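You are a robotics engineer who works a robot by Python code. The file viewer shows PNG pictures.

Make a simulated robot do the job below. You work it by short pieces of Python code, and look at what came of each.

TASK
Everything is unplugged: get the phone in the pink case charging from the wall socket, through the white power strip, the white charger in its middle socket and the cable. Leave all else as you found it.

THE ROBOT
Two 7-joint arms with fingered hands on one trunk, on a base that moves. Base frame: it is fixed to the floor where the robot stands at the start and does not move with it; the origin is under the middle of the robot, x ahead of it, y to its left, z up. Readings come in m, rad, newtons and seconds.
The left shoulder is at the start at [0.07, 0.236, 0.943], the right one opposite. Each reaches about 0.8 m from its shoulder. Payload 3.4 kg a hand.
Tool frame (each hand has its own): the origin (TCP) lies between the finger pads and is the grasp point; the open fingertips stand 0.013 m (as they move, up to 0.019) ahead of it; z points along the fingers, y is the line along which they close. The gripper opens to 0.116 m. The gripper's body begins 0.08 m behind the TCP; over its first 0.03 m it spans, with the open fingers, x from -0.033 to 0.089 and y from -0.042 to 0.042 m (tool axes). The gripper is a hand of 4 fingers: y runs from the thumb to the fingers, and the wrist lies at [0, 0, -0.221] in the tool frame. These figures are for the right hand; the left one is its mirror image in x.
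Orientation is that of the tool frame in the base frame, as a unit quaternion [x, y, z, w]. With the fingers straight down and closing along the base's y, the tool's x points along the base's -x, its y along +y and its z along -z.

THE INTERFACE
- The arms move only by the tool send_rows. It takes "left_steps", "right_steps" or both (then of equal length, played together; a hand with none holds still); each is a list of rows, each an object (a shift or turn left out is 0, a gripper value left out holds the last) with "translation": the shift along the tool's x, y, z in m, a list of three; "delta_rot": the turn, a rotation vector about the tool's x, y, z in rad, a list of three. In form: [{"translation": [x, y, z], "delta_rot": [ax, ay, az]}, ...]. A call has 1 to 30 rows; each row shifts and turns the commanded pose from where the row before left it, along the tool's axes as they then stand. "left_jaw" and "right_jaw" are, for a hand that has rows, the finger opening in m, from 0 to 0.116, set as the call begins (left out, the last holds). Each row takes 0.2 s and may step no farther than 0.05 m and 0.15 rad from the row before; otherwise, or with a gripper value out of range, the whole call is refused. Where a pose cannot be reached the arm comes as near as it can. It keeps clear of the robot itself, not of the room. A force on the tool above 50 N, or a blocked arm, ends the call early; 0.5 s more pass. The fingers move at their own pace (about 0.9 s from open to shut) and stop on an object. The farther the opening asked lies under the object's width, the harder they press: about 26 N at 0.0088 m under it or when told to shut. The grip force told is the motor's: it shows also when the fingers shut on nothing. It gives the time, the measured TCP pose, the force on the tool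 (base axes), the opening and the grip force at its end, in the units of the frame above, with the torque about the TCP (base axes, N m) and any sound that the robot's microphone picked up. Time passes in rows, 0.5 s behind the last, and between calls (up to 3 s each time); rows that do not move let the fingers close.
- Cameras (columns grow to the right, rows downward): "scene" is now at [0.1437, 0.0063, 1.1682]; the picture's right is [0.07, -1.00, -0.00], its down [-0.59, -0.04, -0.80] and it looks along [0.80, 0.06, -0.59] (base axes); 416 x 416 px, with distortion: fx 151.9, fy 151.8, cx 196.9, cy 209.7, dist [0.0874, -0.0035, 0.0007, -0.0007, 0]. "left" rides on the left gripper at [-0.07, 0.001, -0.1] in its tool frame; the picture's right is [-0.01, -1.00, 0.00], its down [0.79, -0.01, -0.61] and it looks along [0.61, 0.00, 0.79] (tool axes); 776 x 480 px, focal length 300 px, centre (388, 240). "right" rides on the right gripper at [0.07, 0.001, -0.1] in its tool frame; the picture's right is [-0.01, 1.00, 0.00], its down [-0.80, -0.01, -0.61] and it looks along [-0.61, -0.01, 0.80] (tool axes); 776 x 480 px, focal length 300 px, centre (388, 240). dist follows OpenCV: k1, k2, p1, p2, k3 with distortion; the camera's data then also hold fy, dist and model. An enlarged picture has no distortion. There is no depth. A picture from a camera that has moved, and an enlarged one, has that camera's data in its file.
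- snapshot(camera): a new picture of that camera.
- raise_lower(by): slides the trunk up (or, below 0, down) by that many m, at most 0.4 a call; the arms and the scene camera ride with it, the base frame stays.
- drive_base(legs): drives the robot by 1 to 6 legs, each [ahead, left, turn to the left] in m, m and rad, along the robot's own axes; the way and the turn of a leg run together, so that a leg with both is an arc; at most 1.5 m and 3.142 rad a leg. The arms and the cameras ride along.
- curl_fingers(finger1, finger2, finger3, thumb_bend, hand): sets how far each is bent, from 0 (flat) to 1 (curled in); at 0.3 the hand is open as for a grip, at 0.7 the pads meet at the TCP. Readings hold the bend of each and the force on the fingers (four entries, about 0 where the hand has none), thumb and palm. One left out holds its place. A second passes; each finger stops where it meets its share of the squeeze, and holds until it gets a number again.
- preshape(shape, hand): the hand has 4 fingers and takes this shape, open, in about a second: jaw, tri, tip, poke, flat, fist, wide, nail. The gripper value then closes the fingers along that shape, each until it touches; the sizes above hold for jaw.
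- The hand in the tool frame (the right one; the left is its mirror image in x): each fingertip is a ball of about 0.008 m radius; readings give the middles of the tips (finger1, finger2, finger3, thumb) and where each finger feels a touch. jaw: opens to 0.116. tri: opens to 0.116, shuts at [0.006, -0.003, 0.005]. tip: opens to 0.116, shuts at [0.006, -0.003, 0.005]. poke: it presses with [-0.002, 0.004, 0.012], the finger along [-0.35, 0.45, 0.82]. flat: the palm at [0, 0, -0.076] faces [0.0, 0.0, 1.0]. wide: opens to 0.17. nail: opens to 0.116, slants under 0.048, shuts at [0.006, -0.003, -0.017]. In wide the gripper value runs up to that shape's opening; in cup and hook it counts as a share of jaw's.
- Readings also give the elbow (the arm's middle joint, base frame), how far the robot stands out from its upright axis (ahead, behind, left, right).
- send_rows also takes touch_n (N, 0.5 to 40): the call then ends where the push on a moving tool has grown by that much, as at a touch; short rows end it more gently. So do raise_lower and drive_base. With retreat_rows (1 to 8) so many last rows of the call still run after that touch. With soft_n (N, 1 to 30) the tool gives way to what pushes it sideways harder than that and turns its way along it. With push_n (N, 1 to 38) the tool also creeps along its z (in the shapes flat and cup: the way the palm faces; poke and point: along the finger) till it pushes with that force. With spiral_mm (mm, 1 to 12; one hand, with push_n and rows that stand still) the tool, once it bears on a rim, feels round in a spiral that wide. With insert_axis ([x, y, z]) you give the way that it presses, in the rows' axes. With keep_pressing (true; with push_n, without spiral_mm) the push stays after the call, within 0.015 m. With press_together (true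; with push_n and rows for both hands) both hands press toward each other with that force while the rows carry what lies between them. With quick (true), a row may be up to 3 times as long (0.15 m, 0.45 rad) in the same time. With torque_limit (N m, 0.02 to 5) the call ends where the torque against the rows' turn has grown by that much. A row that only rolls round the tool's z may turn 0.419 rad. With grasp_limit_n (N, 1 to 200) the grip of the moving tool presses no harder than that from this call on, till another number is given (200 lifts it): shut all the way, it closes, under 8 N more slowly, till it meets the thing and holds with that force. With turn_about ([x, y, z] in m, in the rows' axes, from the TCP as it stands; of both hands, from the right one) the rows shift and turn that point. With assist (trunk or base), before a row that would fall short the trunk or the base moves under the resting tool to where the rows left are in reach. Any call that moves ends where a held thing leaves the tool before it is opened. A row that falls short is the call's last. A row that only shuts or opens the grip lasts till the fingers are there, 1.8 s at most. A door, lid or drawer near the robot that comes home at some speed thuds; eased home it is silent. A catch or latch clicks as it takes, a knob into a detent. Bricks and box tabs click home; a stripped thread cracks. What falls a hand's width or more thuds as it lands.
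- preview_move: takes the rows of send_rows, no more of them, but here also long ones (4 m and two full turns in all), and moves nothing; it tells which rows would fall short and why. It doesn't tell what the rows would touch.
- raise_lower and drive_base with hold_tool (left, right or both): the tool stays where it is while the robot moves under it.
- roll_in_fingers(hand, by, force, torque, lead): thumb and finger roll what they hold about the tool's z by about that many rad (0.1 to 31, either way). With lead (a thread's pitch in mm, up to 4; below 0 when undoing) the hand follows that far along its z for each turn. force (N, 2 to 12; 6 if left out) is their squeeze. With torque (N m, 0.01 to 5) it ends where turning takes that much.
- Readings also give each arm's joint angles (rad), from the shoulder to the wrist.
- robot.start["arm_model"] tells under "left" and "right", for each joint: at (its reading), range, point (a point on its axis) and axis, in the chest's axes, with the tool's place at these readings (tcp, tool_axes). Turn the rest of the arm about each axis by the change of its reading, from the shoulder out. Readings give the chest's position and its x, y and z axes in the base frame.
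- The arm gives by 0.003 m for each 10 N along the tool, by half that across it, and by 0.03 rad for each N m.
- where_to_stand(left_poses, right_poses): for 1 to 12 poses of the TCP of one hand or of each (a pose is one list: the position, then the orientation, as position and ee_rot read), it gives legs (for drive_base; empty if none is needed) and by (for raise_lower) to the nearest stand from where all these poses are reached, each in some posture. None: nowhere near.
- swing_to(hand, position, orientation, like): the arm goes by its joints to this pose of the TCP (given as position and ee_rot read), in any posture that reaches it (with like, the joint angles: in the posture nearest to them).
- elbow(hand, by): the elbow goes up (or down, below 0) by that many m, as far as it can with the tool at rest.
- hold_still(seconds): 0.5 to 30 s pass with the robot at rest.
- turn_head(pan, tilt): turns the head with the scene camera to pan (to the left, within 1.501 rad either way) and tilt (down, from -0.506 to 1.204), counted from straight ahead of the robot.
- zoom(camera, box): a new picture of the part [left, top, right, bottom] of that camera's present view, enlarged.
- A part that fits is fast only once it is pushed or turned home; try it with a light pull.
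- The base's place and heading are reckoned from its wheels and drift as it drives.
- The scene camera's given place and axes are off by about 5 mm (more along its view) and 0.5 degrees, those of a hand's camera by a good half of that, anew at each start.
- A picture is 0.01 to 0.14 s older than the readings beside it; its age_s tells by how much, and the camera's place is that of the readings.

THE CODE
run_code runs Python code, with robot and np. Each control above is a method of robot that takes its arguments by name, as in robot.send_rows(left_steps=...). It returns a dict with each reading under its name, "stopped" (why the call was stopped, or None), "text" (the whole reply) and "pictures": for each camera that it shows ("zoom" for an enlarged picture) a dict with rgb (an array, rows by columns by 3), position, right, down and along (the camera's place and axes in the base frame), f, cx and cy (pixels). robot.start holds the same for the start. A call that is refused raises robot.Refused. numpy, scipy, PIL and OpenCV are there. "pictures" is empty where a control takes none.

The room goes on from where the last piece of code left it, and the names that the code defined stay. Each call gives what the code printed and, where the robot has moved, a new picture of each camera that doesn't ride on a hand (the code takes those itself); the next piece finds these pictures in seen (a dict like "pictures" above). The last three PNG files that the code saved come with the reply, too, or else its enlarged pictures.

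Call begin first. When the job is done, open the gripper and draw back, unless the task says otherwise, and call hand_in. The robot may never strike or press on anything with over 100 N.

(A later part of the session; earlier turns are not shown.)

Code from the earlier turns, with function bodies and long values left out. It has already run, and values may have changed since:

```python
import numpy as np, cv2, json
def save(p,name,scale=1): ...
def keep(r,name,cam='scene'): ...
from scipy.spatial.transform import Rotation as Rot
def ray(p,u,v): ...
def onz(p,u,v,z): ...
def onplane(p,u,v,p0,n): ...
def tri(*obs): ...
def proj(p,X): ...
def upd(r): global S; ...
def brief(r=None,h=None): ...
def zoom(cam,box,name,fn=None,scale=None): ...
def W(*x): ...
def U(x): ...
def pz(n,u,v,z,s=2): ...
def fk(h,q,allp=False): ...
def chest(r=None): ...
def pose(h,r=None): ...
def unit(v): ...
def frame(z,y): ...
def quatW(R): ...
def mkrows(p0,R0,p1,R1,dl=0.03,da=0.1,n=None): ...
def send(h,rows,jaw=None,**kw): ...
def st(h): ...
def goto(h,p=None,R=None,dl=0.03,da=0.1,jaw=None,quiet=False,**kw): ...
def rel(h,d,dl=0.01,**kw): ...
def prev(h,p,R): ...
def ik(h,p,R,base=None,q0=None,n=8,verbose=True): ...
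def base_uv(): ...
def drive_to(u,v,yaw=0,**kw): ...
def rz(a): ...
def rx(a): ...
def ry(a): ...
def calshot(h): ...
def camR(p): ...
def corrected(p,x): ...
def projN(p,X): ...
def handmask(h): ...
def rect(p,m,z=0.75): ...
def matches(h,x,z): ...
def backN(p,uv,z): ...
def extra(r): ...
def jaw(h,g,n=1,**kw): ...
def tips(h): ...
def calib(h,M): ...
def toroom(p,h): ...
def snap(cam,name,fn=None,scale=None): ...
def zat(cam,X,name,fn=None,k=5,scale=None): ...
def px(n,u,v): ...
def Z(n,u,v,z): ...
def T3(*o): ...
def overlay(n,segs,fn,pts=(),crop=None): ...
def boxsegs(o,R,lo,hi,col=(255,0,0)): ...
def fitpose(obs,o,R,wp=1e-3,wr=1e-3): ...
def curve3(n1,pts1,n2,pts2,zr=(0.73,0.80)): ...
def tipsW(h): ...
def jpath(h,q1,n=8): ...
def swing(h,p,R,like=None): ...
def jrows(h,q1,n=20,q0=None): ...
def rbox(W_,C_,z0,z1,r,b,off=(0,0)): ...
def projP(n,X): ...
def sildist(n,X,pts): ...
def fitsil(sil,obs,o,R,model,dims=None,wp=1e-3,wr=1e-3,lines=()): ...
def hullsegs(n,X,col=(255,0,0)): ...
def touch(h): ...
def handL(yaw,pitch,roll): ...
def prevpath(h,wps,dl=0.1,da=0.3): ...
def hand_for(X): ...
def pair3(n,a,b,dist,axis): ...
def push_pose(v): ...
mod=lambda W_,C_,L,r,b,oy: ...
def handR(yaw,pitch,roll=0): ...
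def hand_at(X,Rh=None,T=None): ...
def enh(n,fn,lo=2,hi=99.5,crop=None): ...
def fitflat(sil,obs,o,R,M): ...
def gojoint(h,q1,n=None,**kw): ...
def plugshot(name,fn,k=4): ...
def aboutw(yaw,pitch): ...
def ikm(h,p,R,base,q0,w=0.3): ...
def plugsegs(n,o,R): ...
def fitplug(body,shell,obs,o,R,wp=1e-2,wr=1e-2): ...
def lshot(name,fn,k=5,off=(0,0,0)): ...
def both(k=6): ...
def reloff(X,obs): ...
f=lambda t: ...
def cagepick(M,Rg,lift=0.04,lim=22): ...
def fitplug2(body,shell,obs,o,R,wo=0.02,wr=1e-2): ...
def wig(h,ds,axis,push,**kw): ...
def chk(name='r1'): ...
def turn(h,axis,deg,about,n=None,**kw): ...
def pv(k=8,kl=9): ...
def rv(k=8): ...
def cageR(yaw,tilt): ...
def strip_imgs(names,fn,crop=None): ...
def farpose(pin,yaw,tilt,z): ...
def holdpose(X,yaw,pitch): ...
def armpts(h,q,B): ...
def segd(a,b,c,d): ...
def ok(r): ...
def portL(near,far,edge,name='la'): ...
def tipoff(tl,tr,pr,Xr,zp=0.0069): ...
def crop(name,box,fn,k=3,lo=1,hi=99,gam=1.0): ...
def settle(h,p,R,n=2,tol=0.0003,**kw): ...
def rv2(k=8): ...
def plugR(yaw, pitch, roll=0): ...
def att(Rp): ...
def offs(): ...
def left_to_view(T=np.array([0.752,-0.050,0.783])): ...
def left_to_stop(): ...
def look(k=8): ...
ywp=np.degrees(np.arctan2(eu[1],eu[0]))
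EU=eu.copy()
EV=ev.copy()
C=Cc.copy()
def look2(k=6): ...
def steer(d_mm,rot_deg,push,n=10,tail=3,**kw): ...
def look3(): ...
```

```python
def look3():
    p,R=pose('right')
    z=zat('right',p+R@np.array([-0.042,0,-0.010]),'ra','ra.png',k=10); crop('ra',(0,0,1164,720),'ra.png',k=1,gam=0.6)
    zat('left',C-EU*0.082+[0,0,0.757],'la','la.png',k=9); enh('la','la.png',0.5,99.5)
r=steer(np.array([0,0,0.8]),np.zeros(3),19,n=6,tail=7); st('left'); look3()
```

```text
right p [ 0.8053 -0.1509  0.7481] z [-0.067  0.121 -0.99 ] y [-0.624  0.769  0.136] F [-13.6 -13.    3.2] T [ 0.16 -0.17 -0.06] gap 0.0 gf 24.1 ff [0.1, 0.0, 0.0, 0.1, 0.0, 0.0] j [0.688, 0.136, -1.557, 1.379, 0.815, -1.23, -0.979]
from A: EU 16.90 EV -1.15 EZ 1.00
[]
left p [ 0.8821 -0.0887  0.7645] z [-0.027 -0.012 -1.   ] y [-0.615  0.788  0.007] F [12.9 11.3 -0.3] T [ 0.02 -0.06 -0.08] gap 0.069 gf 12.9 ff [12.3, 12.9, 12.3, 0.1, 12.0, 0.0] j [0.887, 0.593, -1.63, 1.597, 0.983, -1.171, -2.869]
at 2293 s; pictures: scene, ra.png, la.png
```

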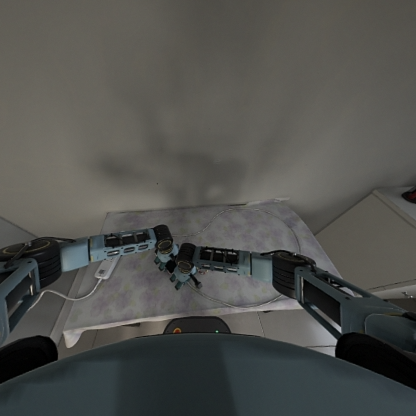

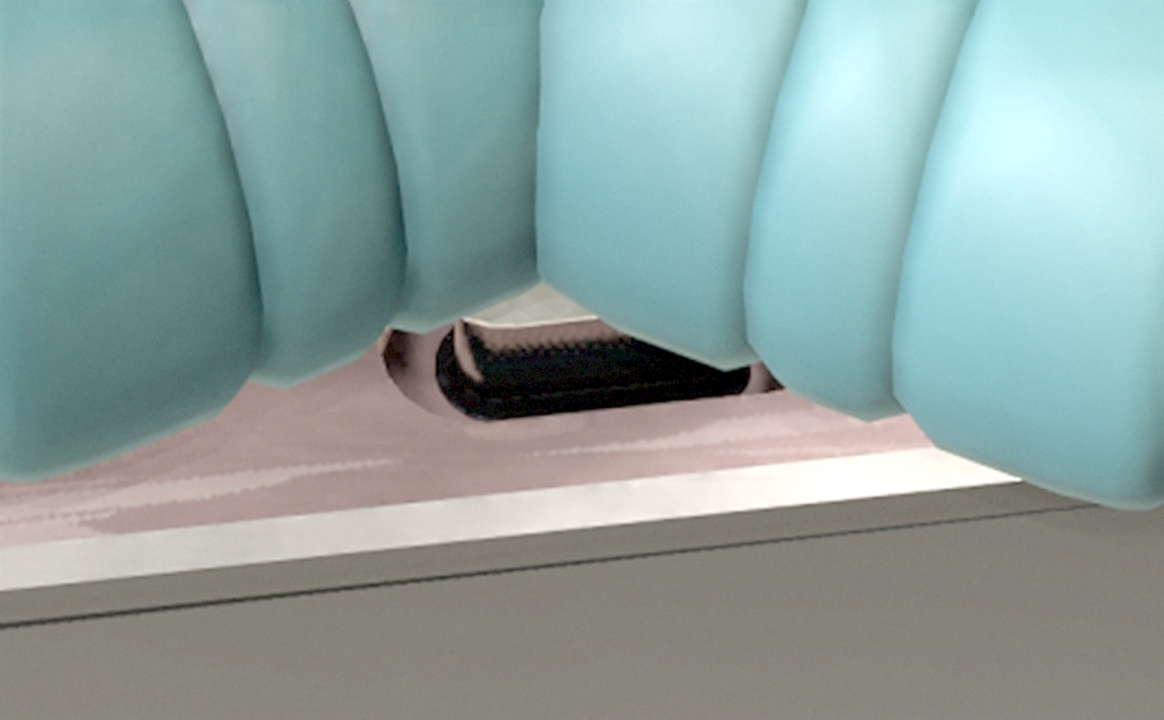

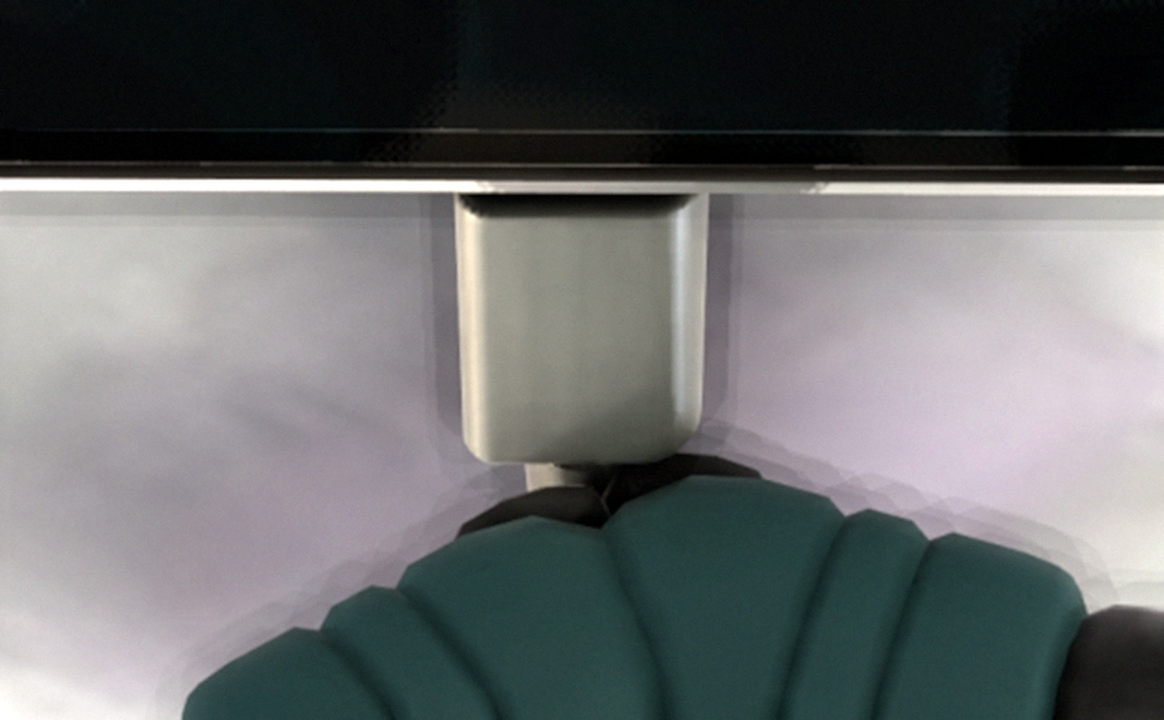

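```python
r=wig('right',[(0,0,0)]*12,EU,1); touch('right'); st('left'); look3(); snap('right','r0','r0.png')
```

```text
right p [ 0.7995 -0.154   0.7484] z [-0.067  0.121 -0.99 ] y [-0.624  0.769  0.136] F [-2.  -0.8  0.3] T [ 0.02 -0.01 -0.02] gap 0.0 gf 24.1 ff [0.1, 0.0, 0.0, 0.1, 0.1, 0.1] j [0.681, 0.164, -1.562, 1.422, 0.805, -1.236, -0.963]
moved mm [-5.8 -3.1  0.3]
[]
left p [ 0.8796 -0.0928  0.764 ] z [-0.03  -0.02  -0.999] y [-0.615  0.788  0.003] F [ 2.7  2.4 -0.3] T [ 0.   -0.02 -0.02] gap 0.069 gf 13.3 ff [12.1, 12.5, 12.5, 0.0, 12.2, 0.1] j [0.883, 0.59, -1.63, 1.602, 0.984, -1.173, -2.862]
at 2296 s; pictures: scene, ra.png, la.png, r0.png
```

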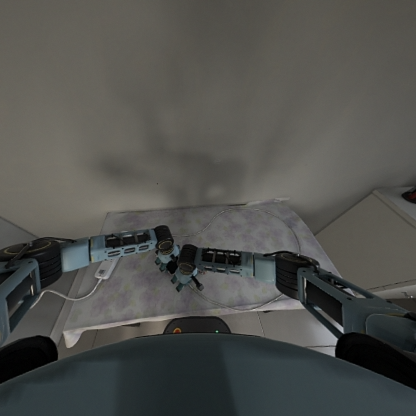

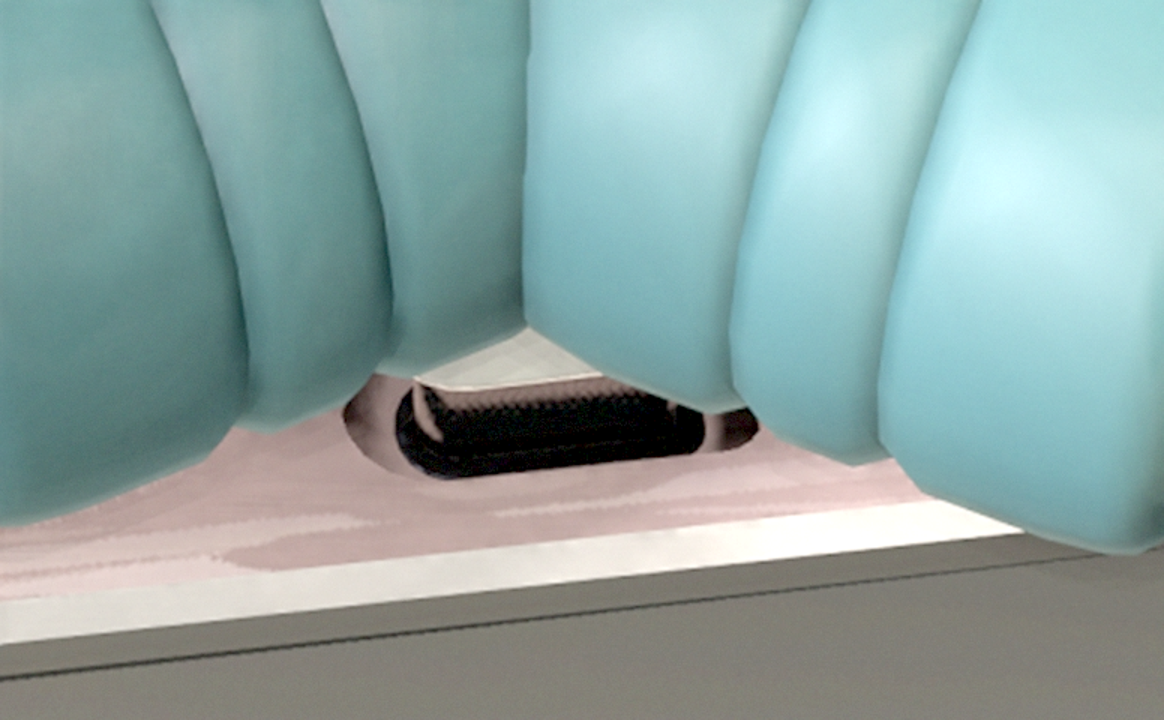

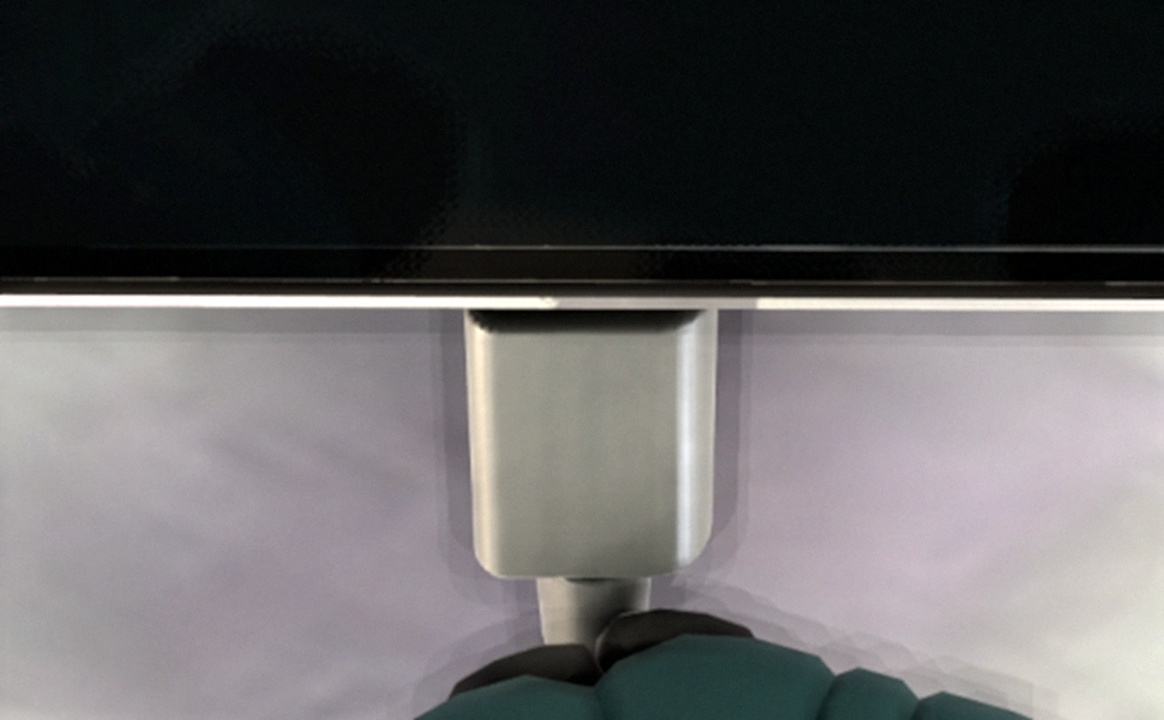

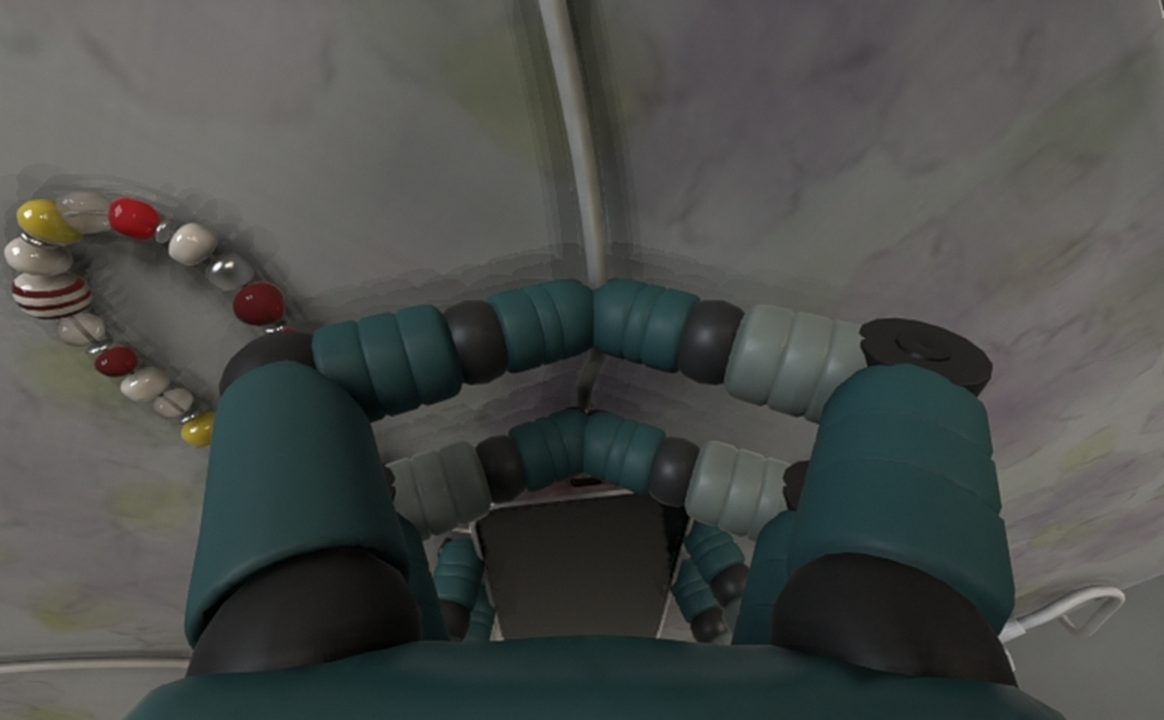

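```python
r=rel('right',-EU*0.0008,dl=0.0004)
r=jaw('right',0.016,4); st('right')
look3()
r=rel('right',np.array([0,0,0.012]),dl=0.002,touch_n=3)
r=rel('right',np.array([0,0,0.028])-EU*0.008,dl=0.006,touch_n=3)
zat('right',C-EU*0.085+[0,0,0.757],'rb','rb.png',k=5); enh('rb','rb.png',0.5,99.5)
zat('left',C-EU*0.09+[0,0,0.757],'la','la.png',k=6); enh('la','la.png',0.5,99.5)
```

```text
right p [ 0.7993 -0.1542  0.7479] z [-0.069  0.12  -0.99 ] y [-0.629  0.765  0.136] F [-3.  -2.2  1.3] T [ 0.07 -0.05  0.  ] gap 0.0 gf 23.7 ff [0.0, 0.0, 0.1, 0.0, 0.0, 0.0] j [0.681, 0.166, -1.562, 1.422, 0.805, -1.234, -0.963]
right p [ 0.8011 -0.1538  0.7488] z [-0.069  0.12  -0.99 ] y [-0.629  0.765  0.136] F [ 0.3 -0.1  0.2] T [-0.01 -0.04  0.02] gap 0.0161 gf 0.0 ff [0.1, 0.1, 0.1, 0.0, 0.0, 0.1] j [0.681, 0.162, -1.56, 1.417, 0.806, -1.234, -0.965]
right p [ 0.8009 -0.1529  0.7604] z [-0.068  0.12  -0.99 ] y [-0.629  0.765  0.136] F [0.3 0.6 0. ] T [-0.03 -0.03 -0.05] gap 0.0161 gf 0.0 ff [0.0, 0.0, 0.1, 0.0, 0.0, 0.1] j [0.693, 0.175, -1.552, 1.464, 0.81, -1.265, -0.948]
right p [ 0.7935 -0.1579  0.7887] z [-0.068  0.122 -0.99 ] y [-0.626  0.768  0.138] F [-0.2 -0.4  0.7] T [ 0.05 -0.05 -0.05] gap 0.0161 gf 0.1 ff [0.0, 0.0, 0.1, 0.0, 0.0, 0.0] j [0.712, 0.227, -1.538, 1.599, 0.817, -1.337, -0.899]
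at 2301 s; pictures: scene, ra.png, rb.png, la.png
```

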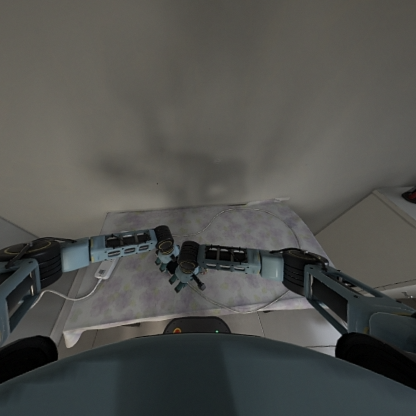

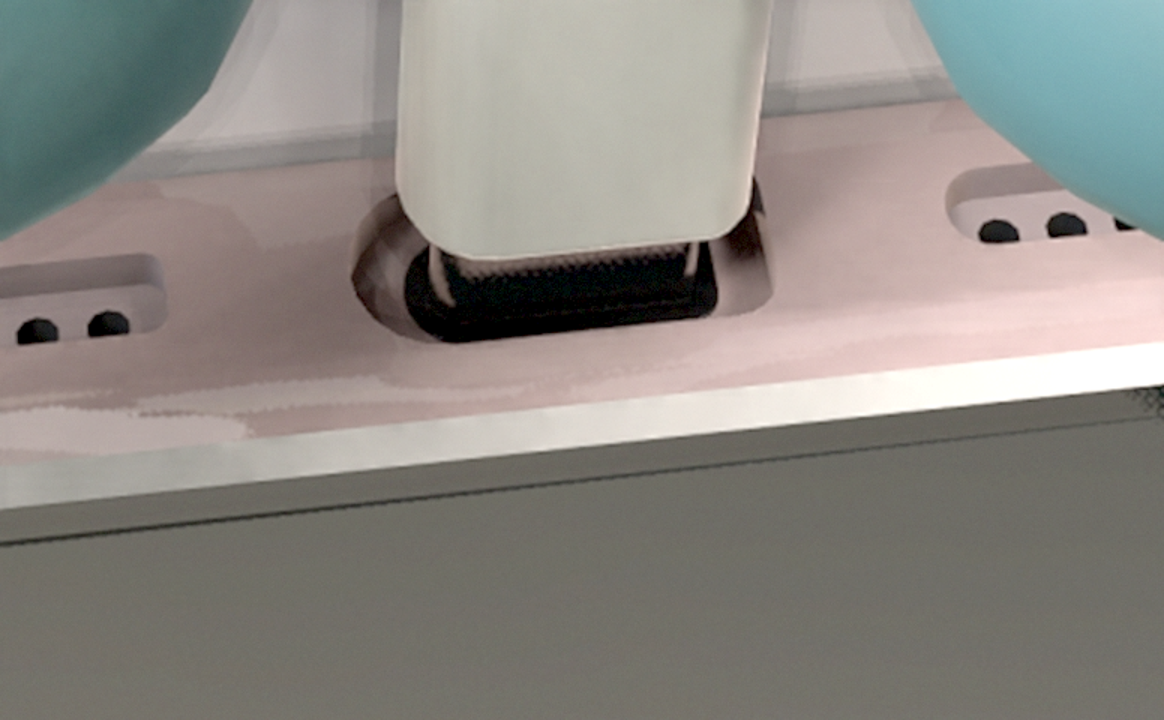

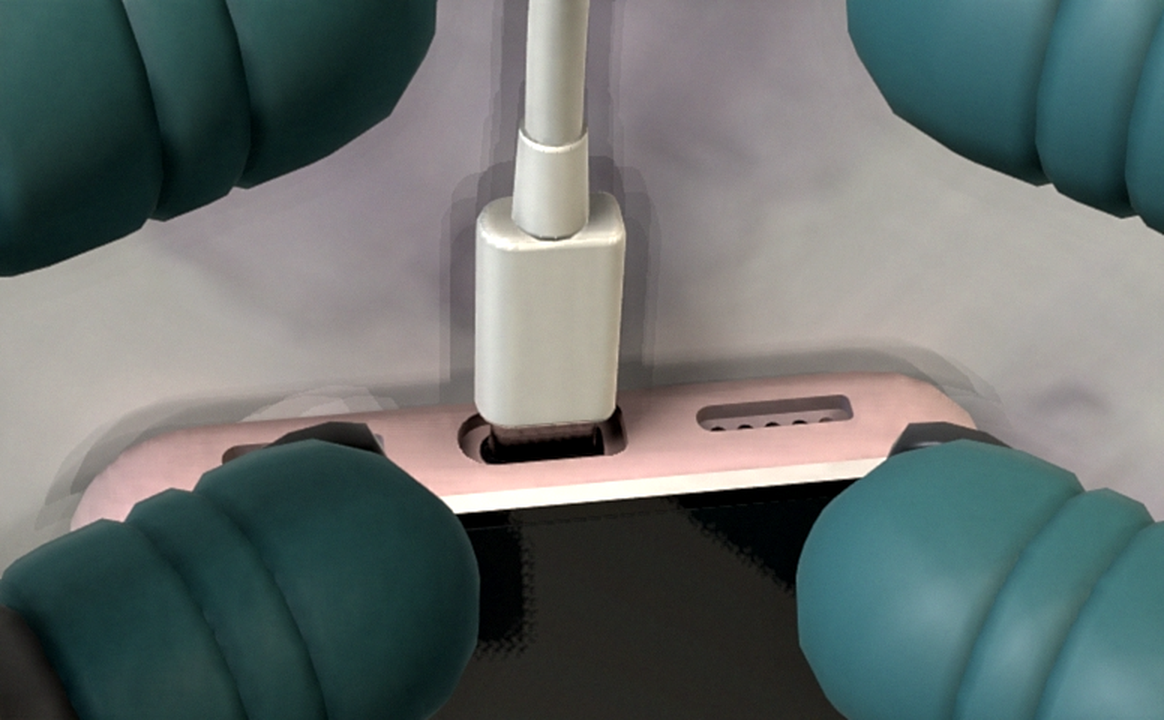

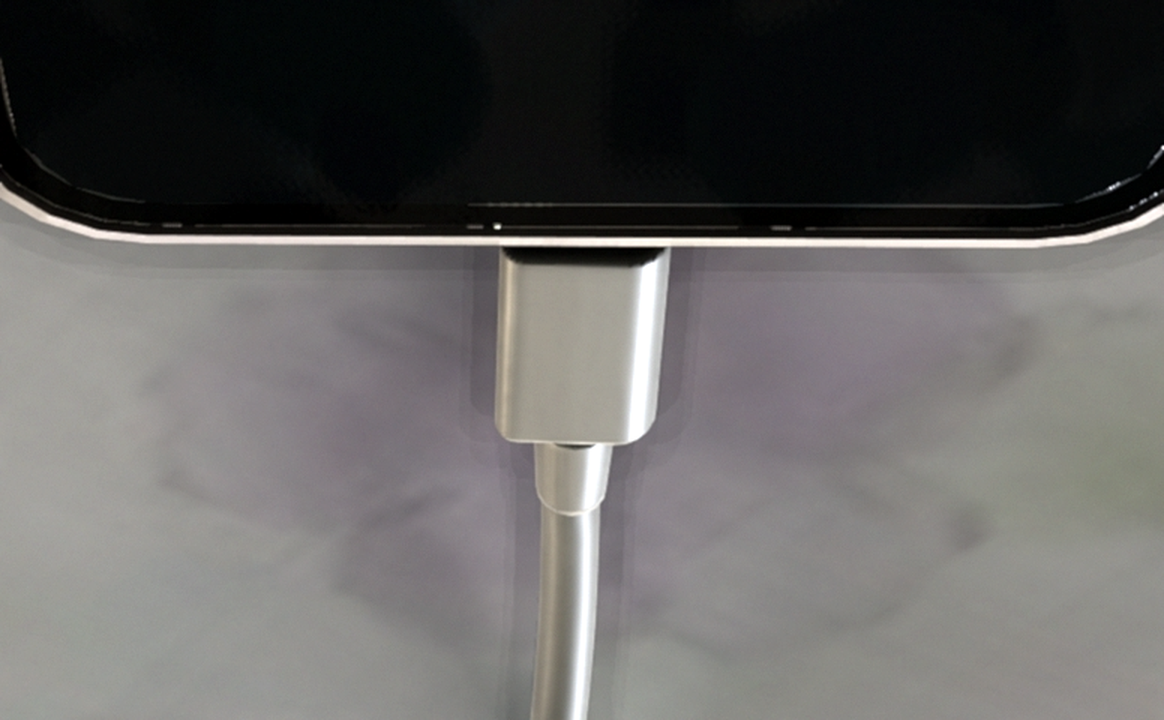

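```python
r=rel('right',np.array([0,0,0.012]),dl=0.006)
r=upd(robot.preshape(shape='jaw',hand='right')); r=jaw('right',0.018,5,grasp_limit_n=10); st('right')
r=rel('left',np.array([0,0,0.009]),dl=0.001); r=send('left',[{}]*3); st('left'); touch('left')
zat('right',C-EU*0.085+[0,0,0.765],'rb','rb.png',k=4); enh('rb','rb.png',0.5,99.5)
zat('left',C-EU*0.10+[0,0,0.765],'la','la.png',k=5); enh('la','la.png',0.5,99.5)
```

```text
right p [ 0.7933 -0.1593  0.8003] z [-0.068  0.122 -0.99 ] y [-0.626  0.768  0.138] F [ 0.1 -0.3  0.2] T [-0.01 -0.    0.  ] gap 0.0161 gf 0.1 ff [0.0, 0.0, 0.0, 0.0, 0.0, 0.0] j [0.726, 0.234, -1.525, 1.635, 0.827, -1.367, -0.887]
right p [ 0.7931 -0.1595  0.8002] z [-0.068  0.122 -0.99 ] y [-0.626  0.768  0.138] F [-0.1 -0.6 -0.5] T [-0.   -0.03  0.  ] gap 0.0173 gf 0.0 ff [0.0, 0.0, 0.0, 0.0, 0.1, 0.0] j [0.726, 0.234, -1.525, 1.635, 0.827, -1.367, -0.887]
left p [ 0.8773 -0.0924  0.7724] z [-0.035 -0.02  -0.999] y [-0.615  0.788  0.005] F [ 0.1 -0.5 -2.1] T [-0.05  0.05  0.  ] gap 0.0691 gf 12.9 ff [13.5, 12.9, 12.0, 0.0, 14.4, 0.0] j [0.894, 0.606, -1.625, 1.635, 0.993, -1.19, -2.857]
left p [ 0.8774 -0.0924  0.7725] z [-0.035 -0.02  -0.999] y [-0.615  0.788  0.005] F [-0.2 -0.4 -2.2] T [-0.01  0.06 -0.02] gap 0.0691 gf 12.7 ff [13.5, 13.0, 12.0, 0.0, 14.5, 0.1] j [0.894, 0.606, -1.625, 1.635, 0.995, -1.19, -2.857]
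['left_touch: [[-0.0194, 0.0381, 0.0052], [0.0185, 0.0363, 0.0053], [0.0189, -0.0373, 0.0044], [-0.0186, -0.0381, 0.0041]]']
at 2308 s; pictures: scene, rb.png, la.png
```

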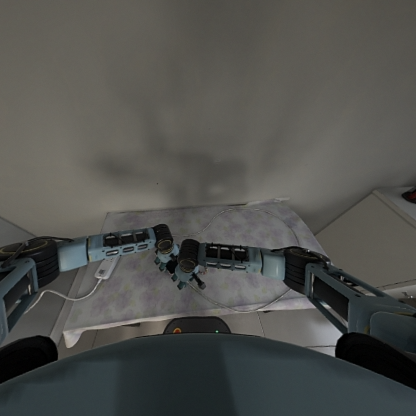

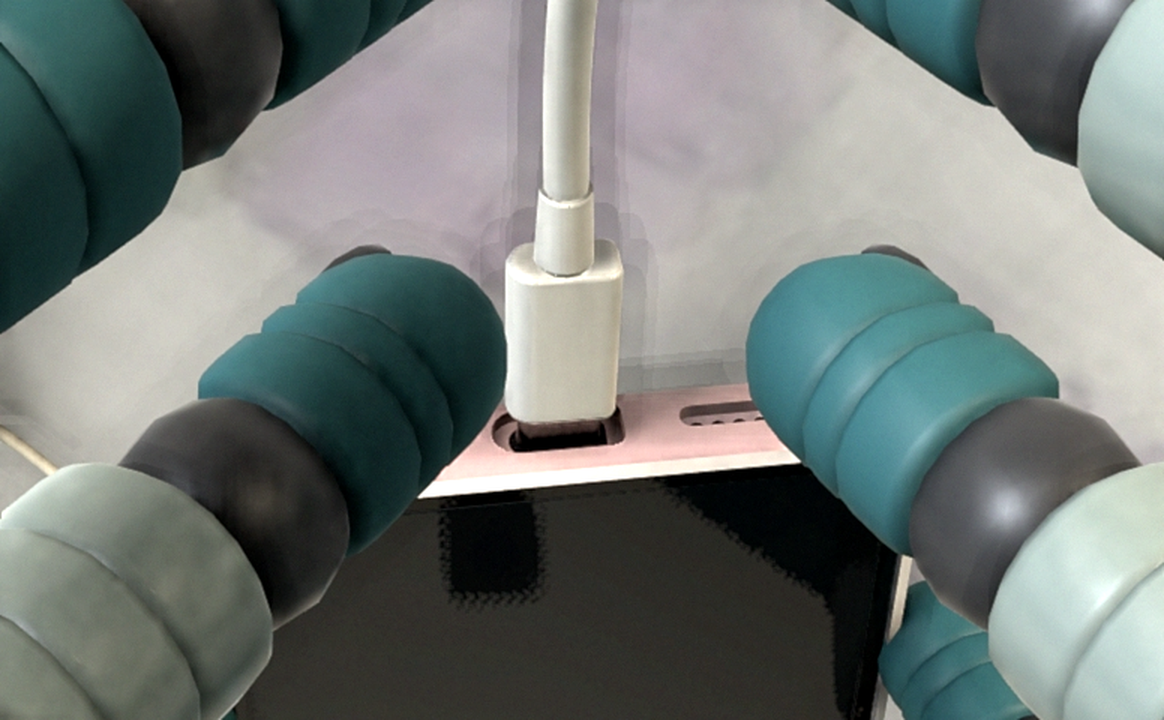

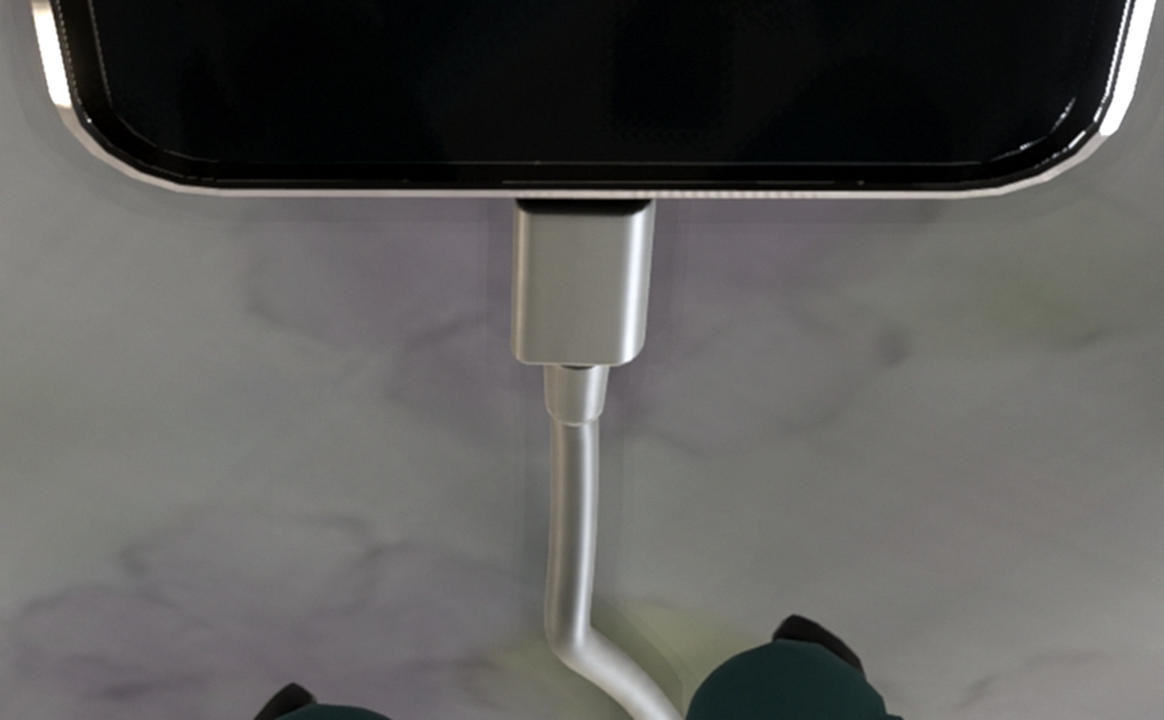

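```python
a=T3(('rb',563,274),('la',577,367)); b=T3(('rb',567,206),('la',574,423)); print(a,b)
for z in (0.7657,0.7667,0.7677):
    q=Z('rb',563,274,z); print(z,q,(q-C)@EU,(q-C)@EV)
q0=np.array([0.8007,-0.1514,0.7475])+EU*0.0213; print('expected',(q0-C)@EU,(q0-C)@EV)
print((a[0]-C)@EU,(a[0]-C)@EV)
```

```text
(array([ 0.818 , -0.1382,  0.7673]), [0.0014, 0.0014]) (array([ 0.8119, -0.1427,  0.7672]), [0.0013, 0.0013])
0.7657 [ 0.8198 -0.1383  0.7657] -0.09626029823858885 -0.0021821268460098225
0.7667 [ 0.8192 -0.1389  0.7667] -0.09707406595241874 -0.0023071329326928456
0.7677 [ 0.8186 -0.1395  0.7677] -0.09788783366624854 -0.0024321390193759312
expected -0.09803888015921867 -0.0007970958167221762
-0.09756204540556795 -0.0009506553225258743
at 2308 s; pictures: none, as the robot has not moved
```

```python
Rg=Rot.from_rotvec(EU*np.radians(2)).as_matrix()@handR(ywp,85,180); BALL=np.array([-0.019,0,0.005])
tgt=C-EU*0.104-EV*0.001+[0,0,0.7648]; pt=tgt-Rg@BALL; print(pt, 'near ball z',(pt+Rg@np.array([0.019,0,0.005]))[2])
r=goto('right',pt+[0,0,0.022],Rg,dl=0.004,da=0.03,touch_n=4); st('left')
if ok(r): r=goto('right',pt,Rg,dl=0.002,da=0.03,touch_n=2.5); r=send('right',[{}]*2); touch('right')
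def look4():
    p,R=pose('right')
    z=zat('right',p+R@np.array([-0.030,0,0.005]),'ra','ra.png',k=7); crop('ra',(0,0,1164,720),'ra.png',k=1,gam=0.7)
    zat('left',C-EU*0.090+[0,0,0.765],'la','la.png',k=8); enh('la','la.png',0.5,99.5)
look4()
```

```text
[ 0.7977 -0.1541  0.7681] near ball z 0.7614900993066863
right p [ 0.7976 -0.1539  0.7901] z [ 0.053  0.081 -0.995] y [-0.616  0.787  0.031] F [0.7 0.2 0.4] T [-0.01 -0.    0.01] gap 0.0173 gf 0.1 ff [0.1, 0.1, 0.0, 0.0, 0.0, 0.1] j [0.717, 0.195, -1.585, 1.63, 0.675, -1.372, -0.78]
   err [-0.0001  0.0002 -0.    ] [ 0.    -0.006  0.004]
left p [ 0.8774 -0.0923  0.7724] z [-0.034 -0.022 -0.999] y [-0.615  0.788  0.003] F [-0.   0.1 -2.9] T [0.01 0.02 0.02] gap 0.0691 gf 12.8 ff [13.4, 12.9, 12.0, 0.1, 14.5, 0.0] j [0.894, 0.606, -1.625, 1.634, 0.995, -1.19, -2.857]
right p [ 0.797  -0.154   0.7681] z [ 0.042  0.078 -0.996] y [-0.611  0.791  0.036] F [-0.   0.2  0.7] T [0.02 0.02 0.02] gap 0.0173 gf 0.1 ff [0.0, 0.0, 0.1, 0.0, 0.1, 0.0] j [0.693, 0.176, -1.595, 1.548, 0.667, -1.318, -0.801]
   err [-0.0007  0.0001 -0.    ] [-0.003  0.006 -0.002]
[]
at 2313 s; pictures: scene, ra.png, la.png
```

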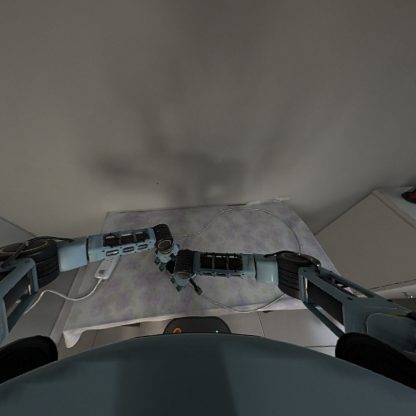

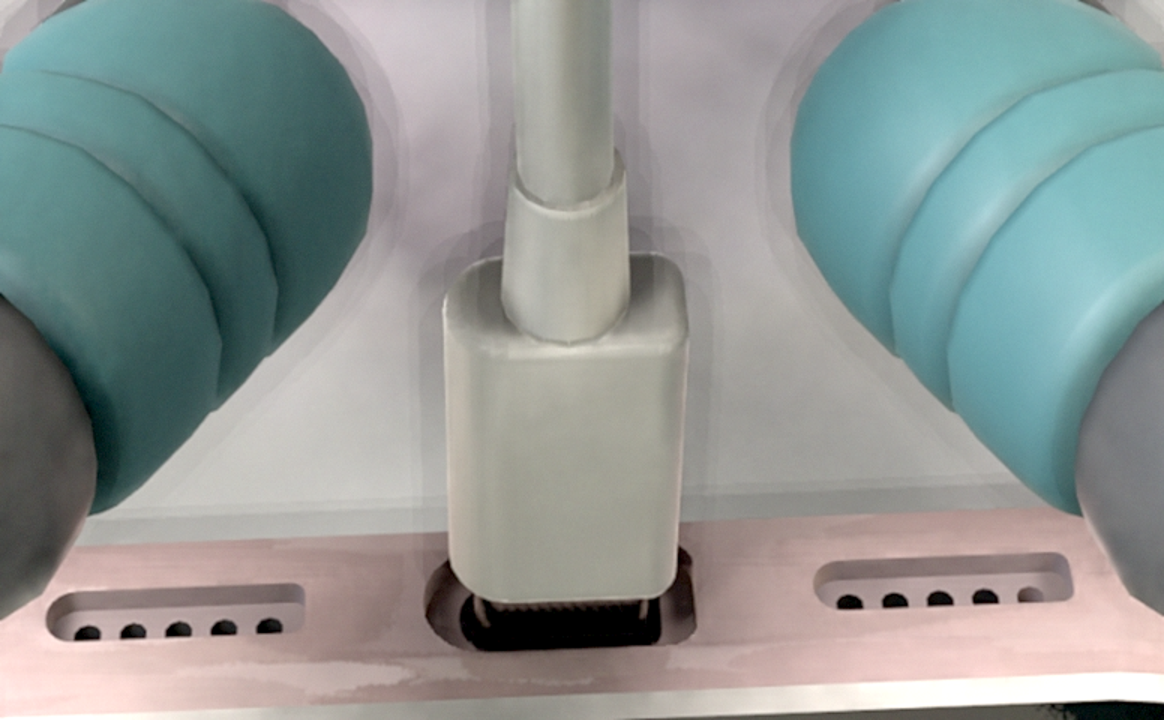

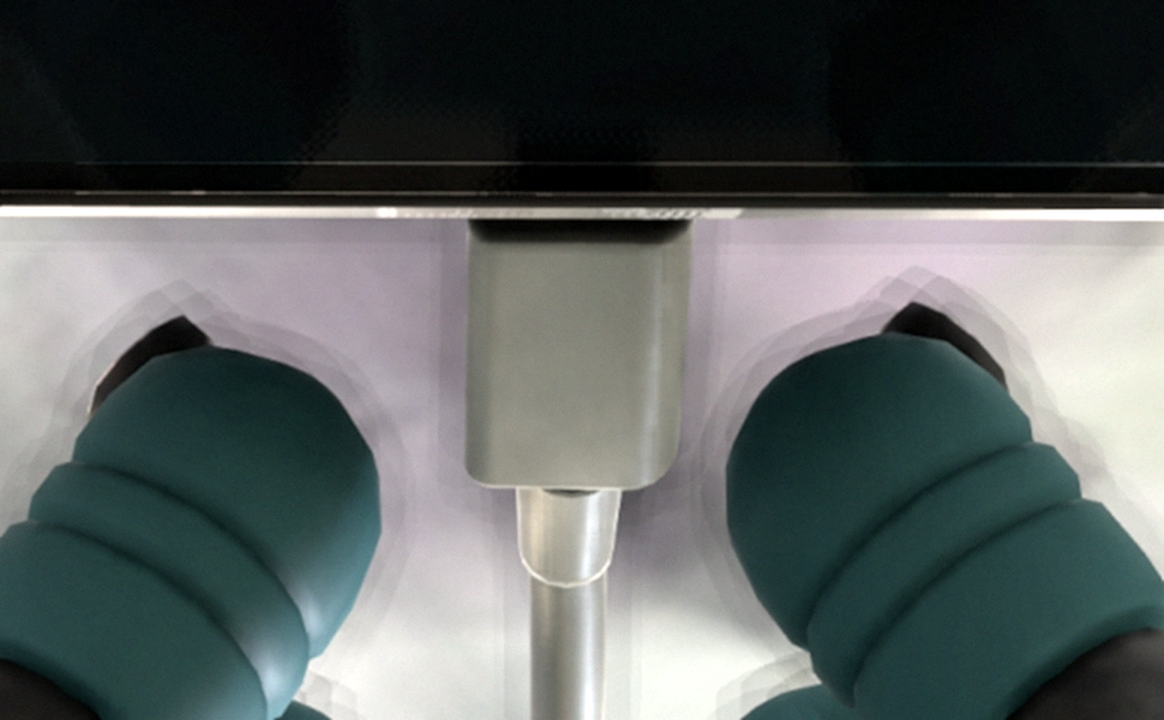

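```python
r=rel('right',-EV*0.0006+np.array([0,0,0.0004]),dl=0.0003)
r=jaw('right',0.008,4,grasp_limit_n=10); st('right'); touch('right'); look4()
```

```text
right p [ 0.7971 -0.1543  0.768 ] z [ 0.042  0.078 -0.996] y [-0.611  0.791  0.036] F [ 1.2 -0.6  0.9] T [0.03 0.03 0.  ] gap 0.0173 gf 0.1 ff [0.0, 0.1, 0.1, 0.0, 0.0, 0.0] j [0.693, 0.178, -1.595, 1.55, 0.665, -1.318, -0.801]
right p [ 0.797  -0.1544  0.7682] z [ 0.043  0.081 -0.996] y [-0.611  0.79   0.038] F [0.1 0.2 0.8] T [ 0.01 -0.02  0.01] gap 0.0073 gf 1.9 ff [0.0, 1.3, 1.8, 0.0, 0.0, 0.0] j [0.693, 0.178, -1.595, 1.55, 0.665, -1.318, -0.799]
['right_touch: [-, [-0.0185, 0.002, 0.0041], [-0.0196, -0.0033, 0.0041], -]']
at 2316 s; pictures: scene, ra.png, la.png
```

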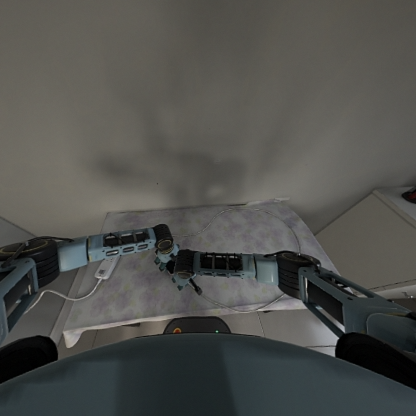

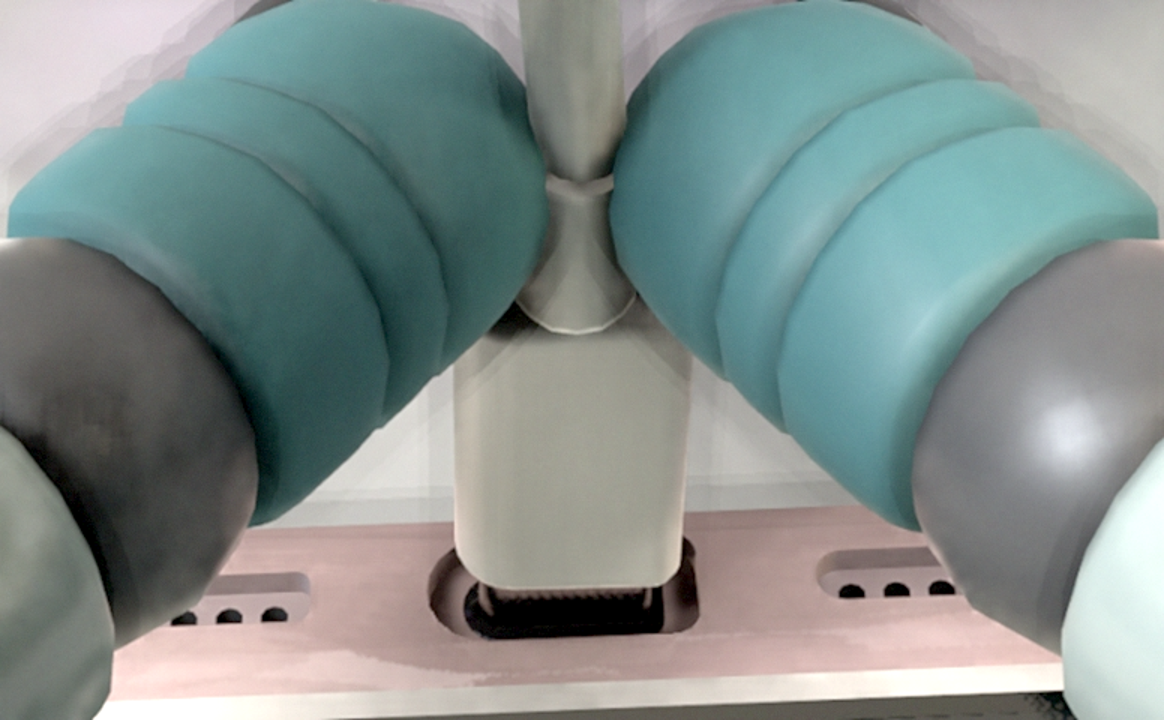

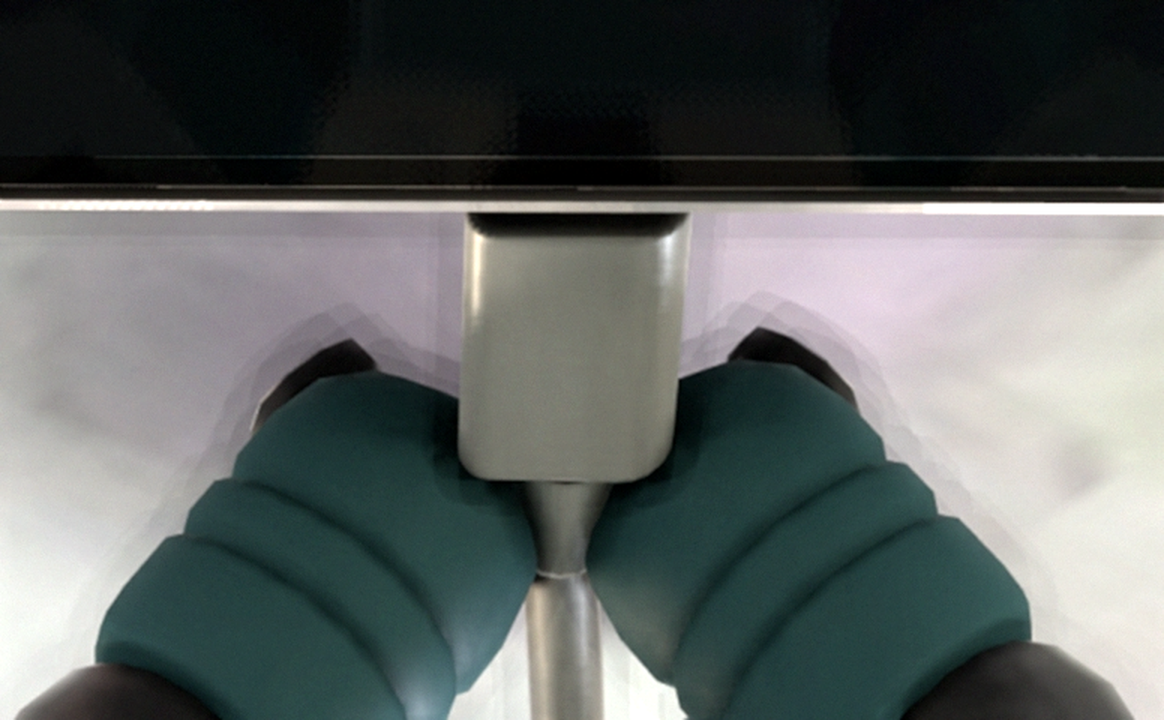

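```python
r=jaw('right',0.0,5,grasp_limit_n=22); st('right'); touch('right'); st('left'); look4(); snap('right','r0','r0.png')
```

```text
right p [ 0.7975 -0.1551  0.7674] z [ 0.043  0.081 -0.996] y [-0.611  0.79   0.038] F [-0.3 -0.6  0.4] T [ 0.   -0.02  0.  ] gap 0.0057 gf 21.3 ff [0.0, 6.1, 7.1, 0.0, 0.0, 0.0] j [0.691, 0.18, -1.595, 1.552, 0.665, -1.318, -0.801]
['right_touch: [-, [-0.0199, 0.0038, 0.0037], [-0.0199, -0.0021, 0.0045], -]']
left p [ 0.8775 -0.0922  0.7723] z [-0.035 -0.02  -0.999] y [-0.615  0.788  0.005] F [-0.1  0.1 -3.8] T [-0.01  0.04 -0.04] gap 0.0691 gf 13.1 ff [13.7, 13.1, 11.9, 0.0, 14.5, 0.1] j [0.894, 0.606, -1.625, 1.634, 0.993, -1.19, -2.857]
at 2317 s; pictures: scene, ra.png, la.png, r0.png
```

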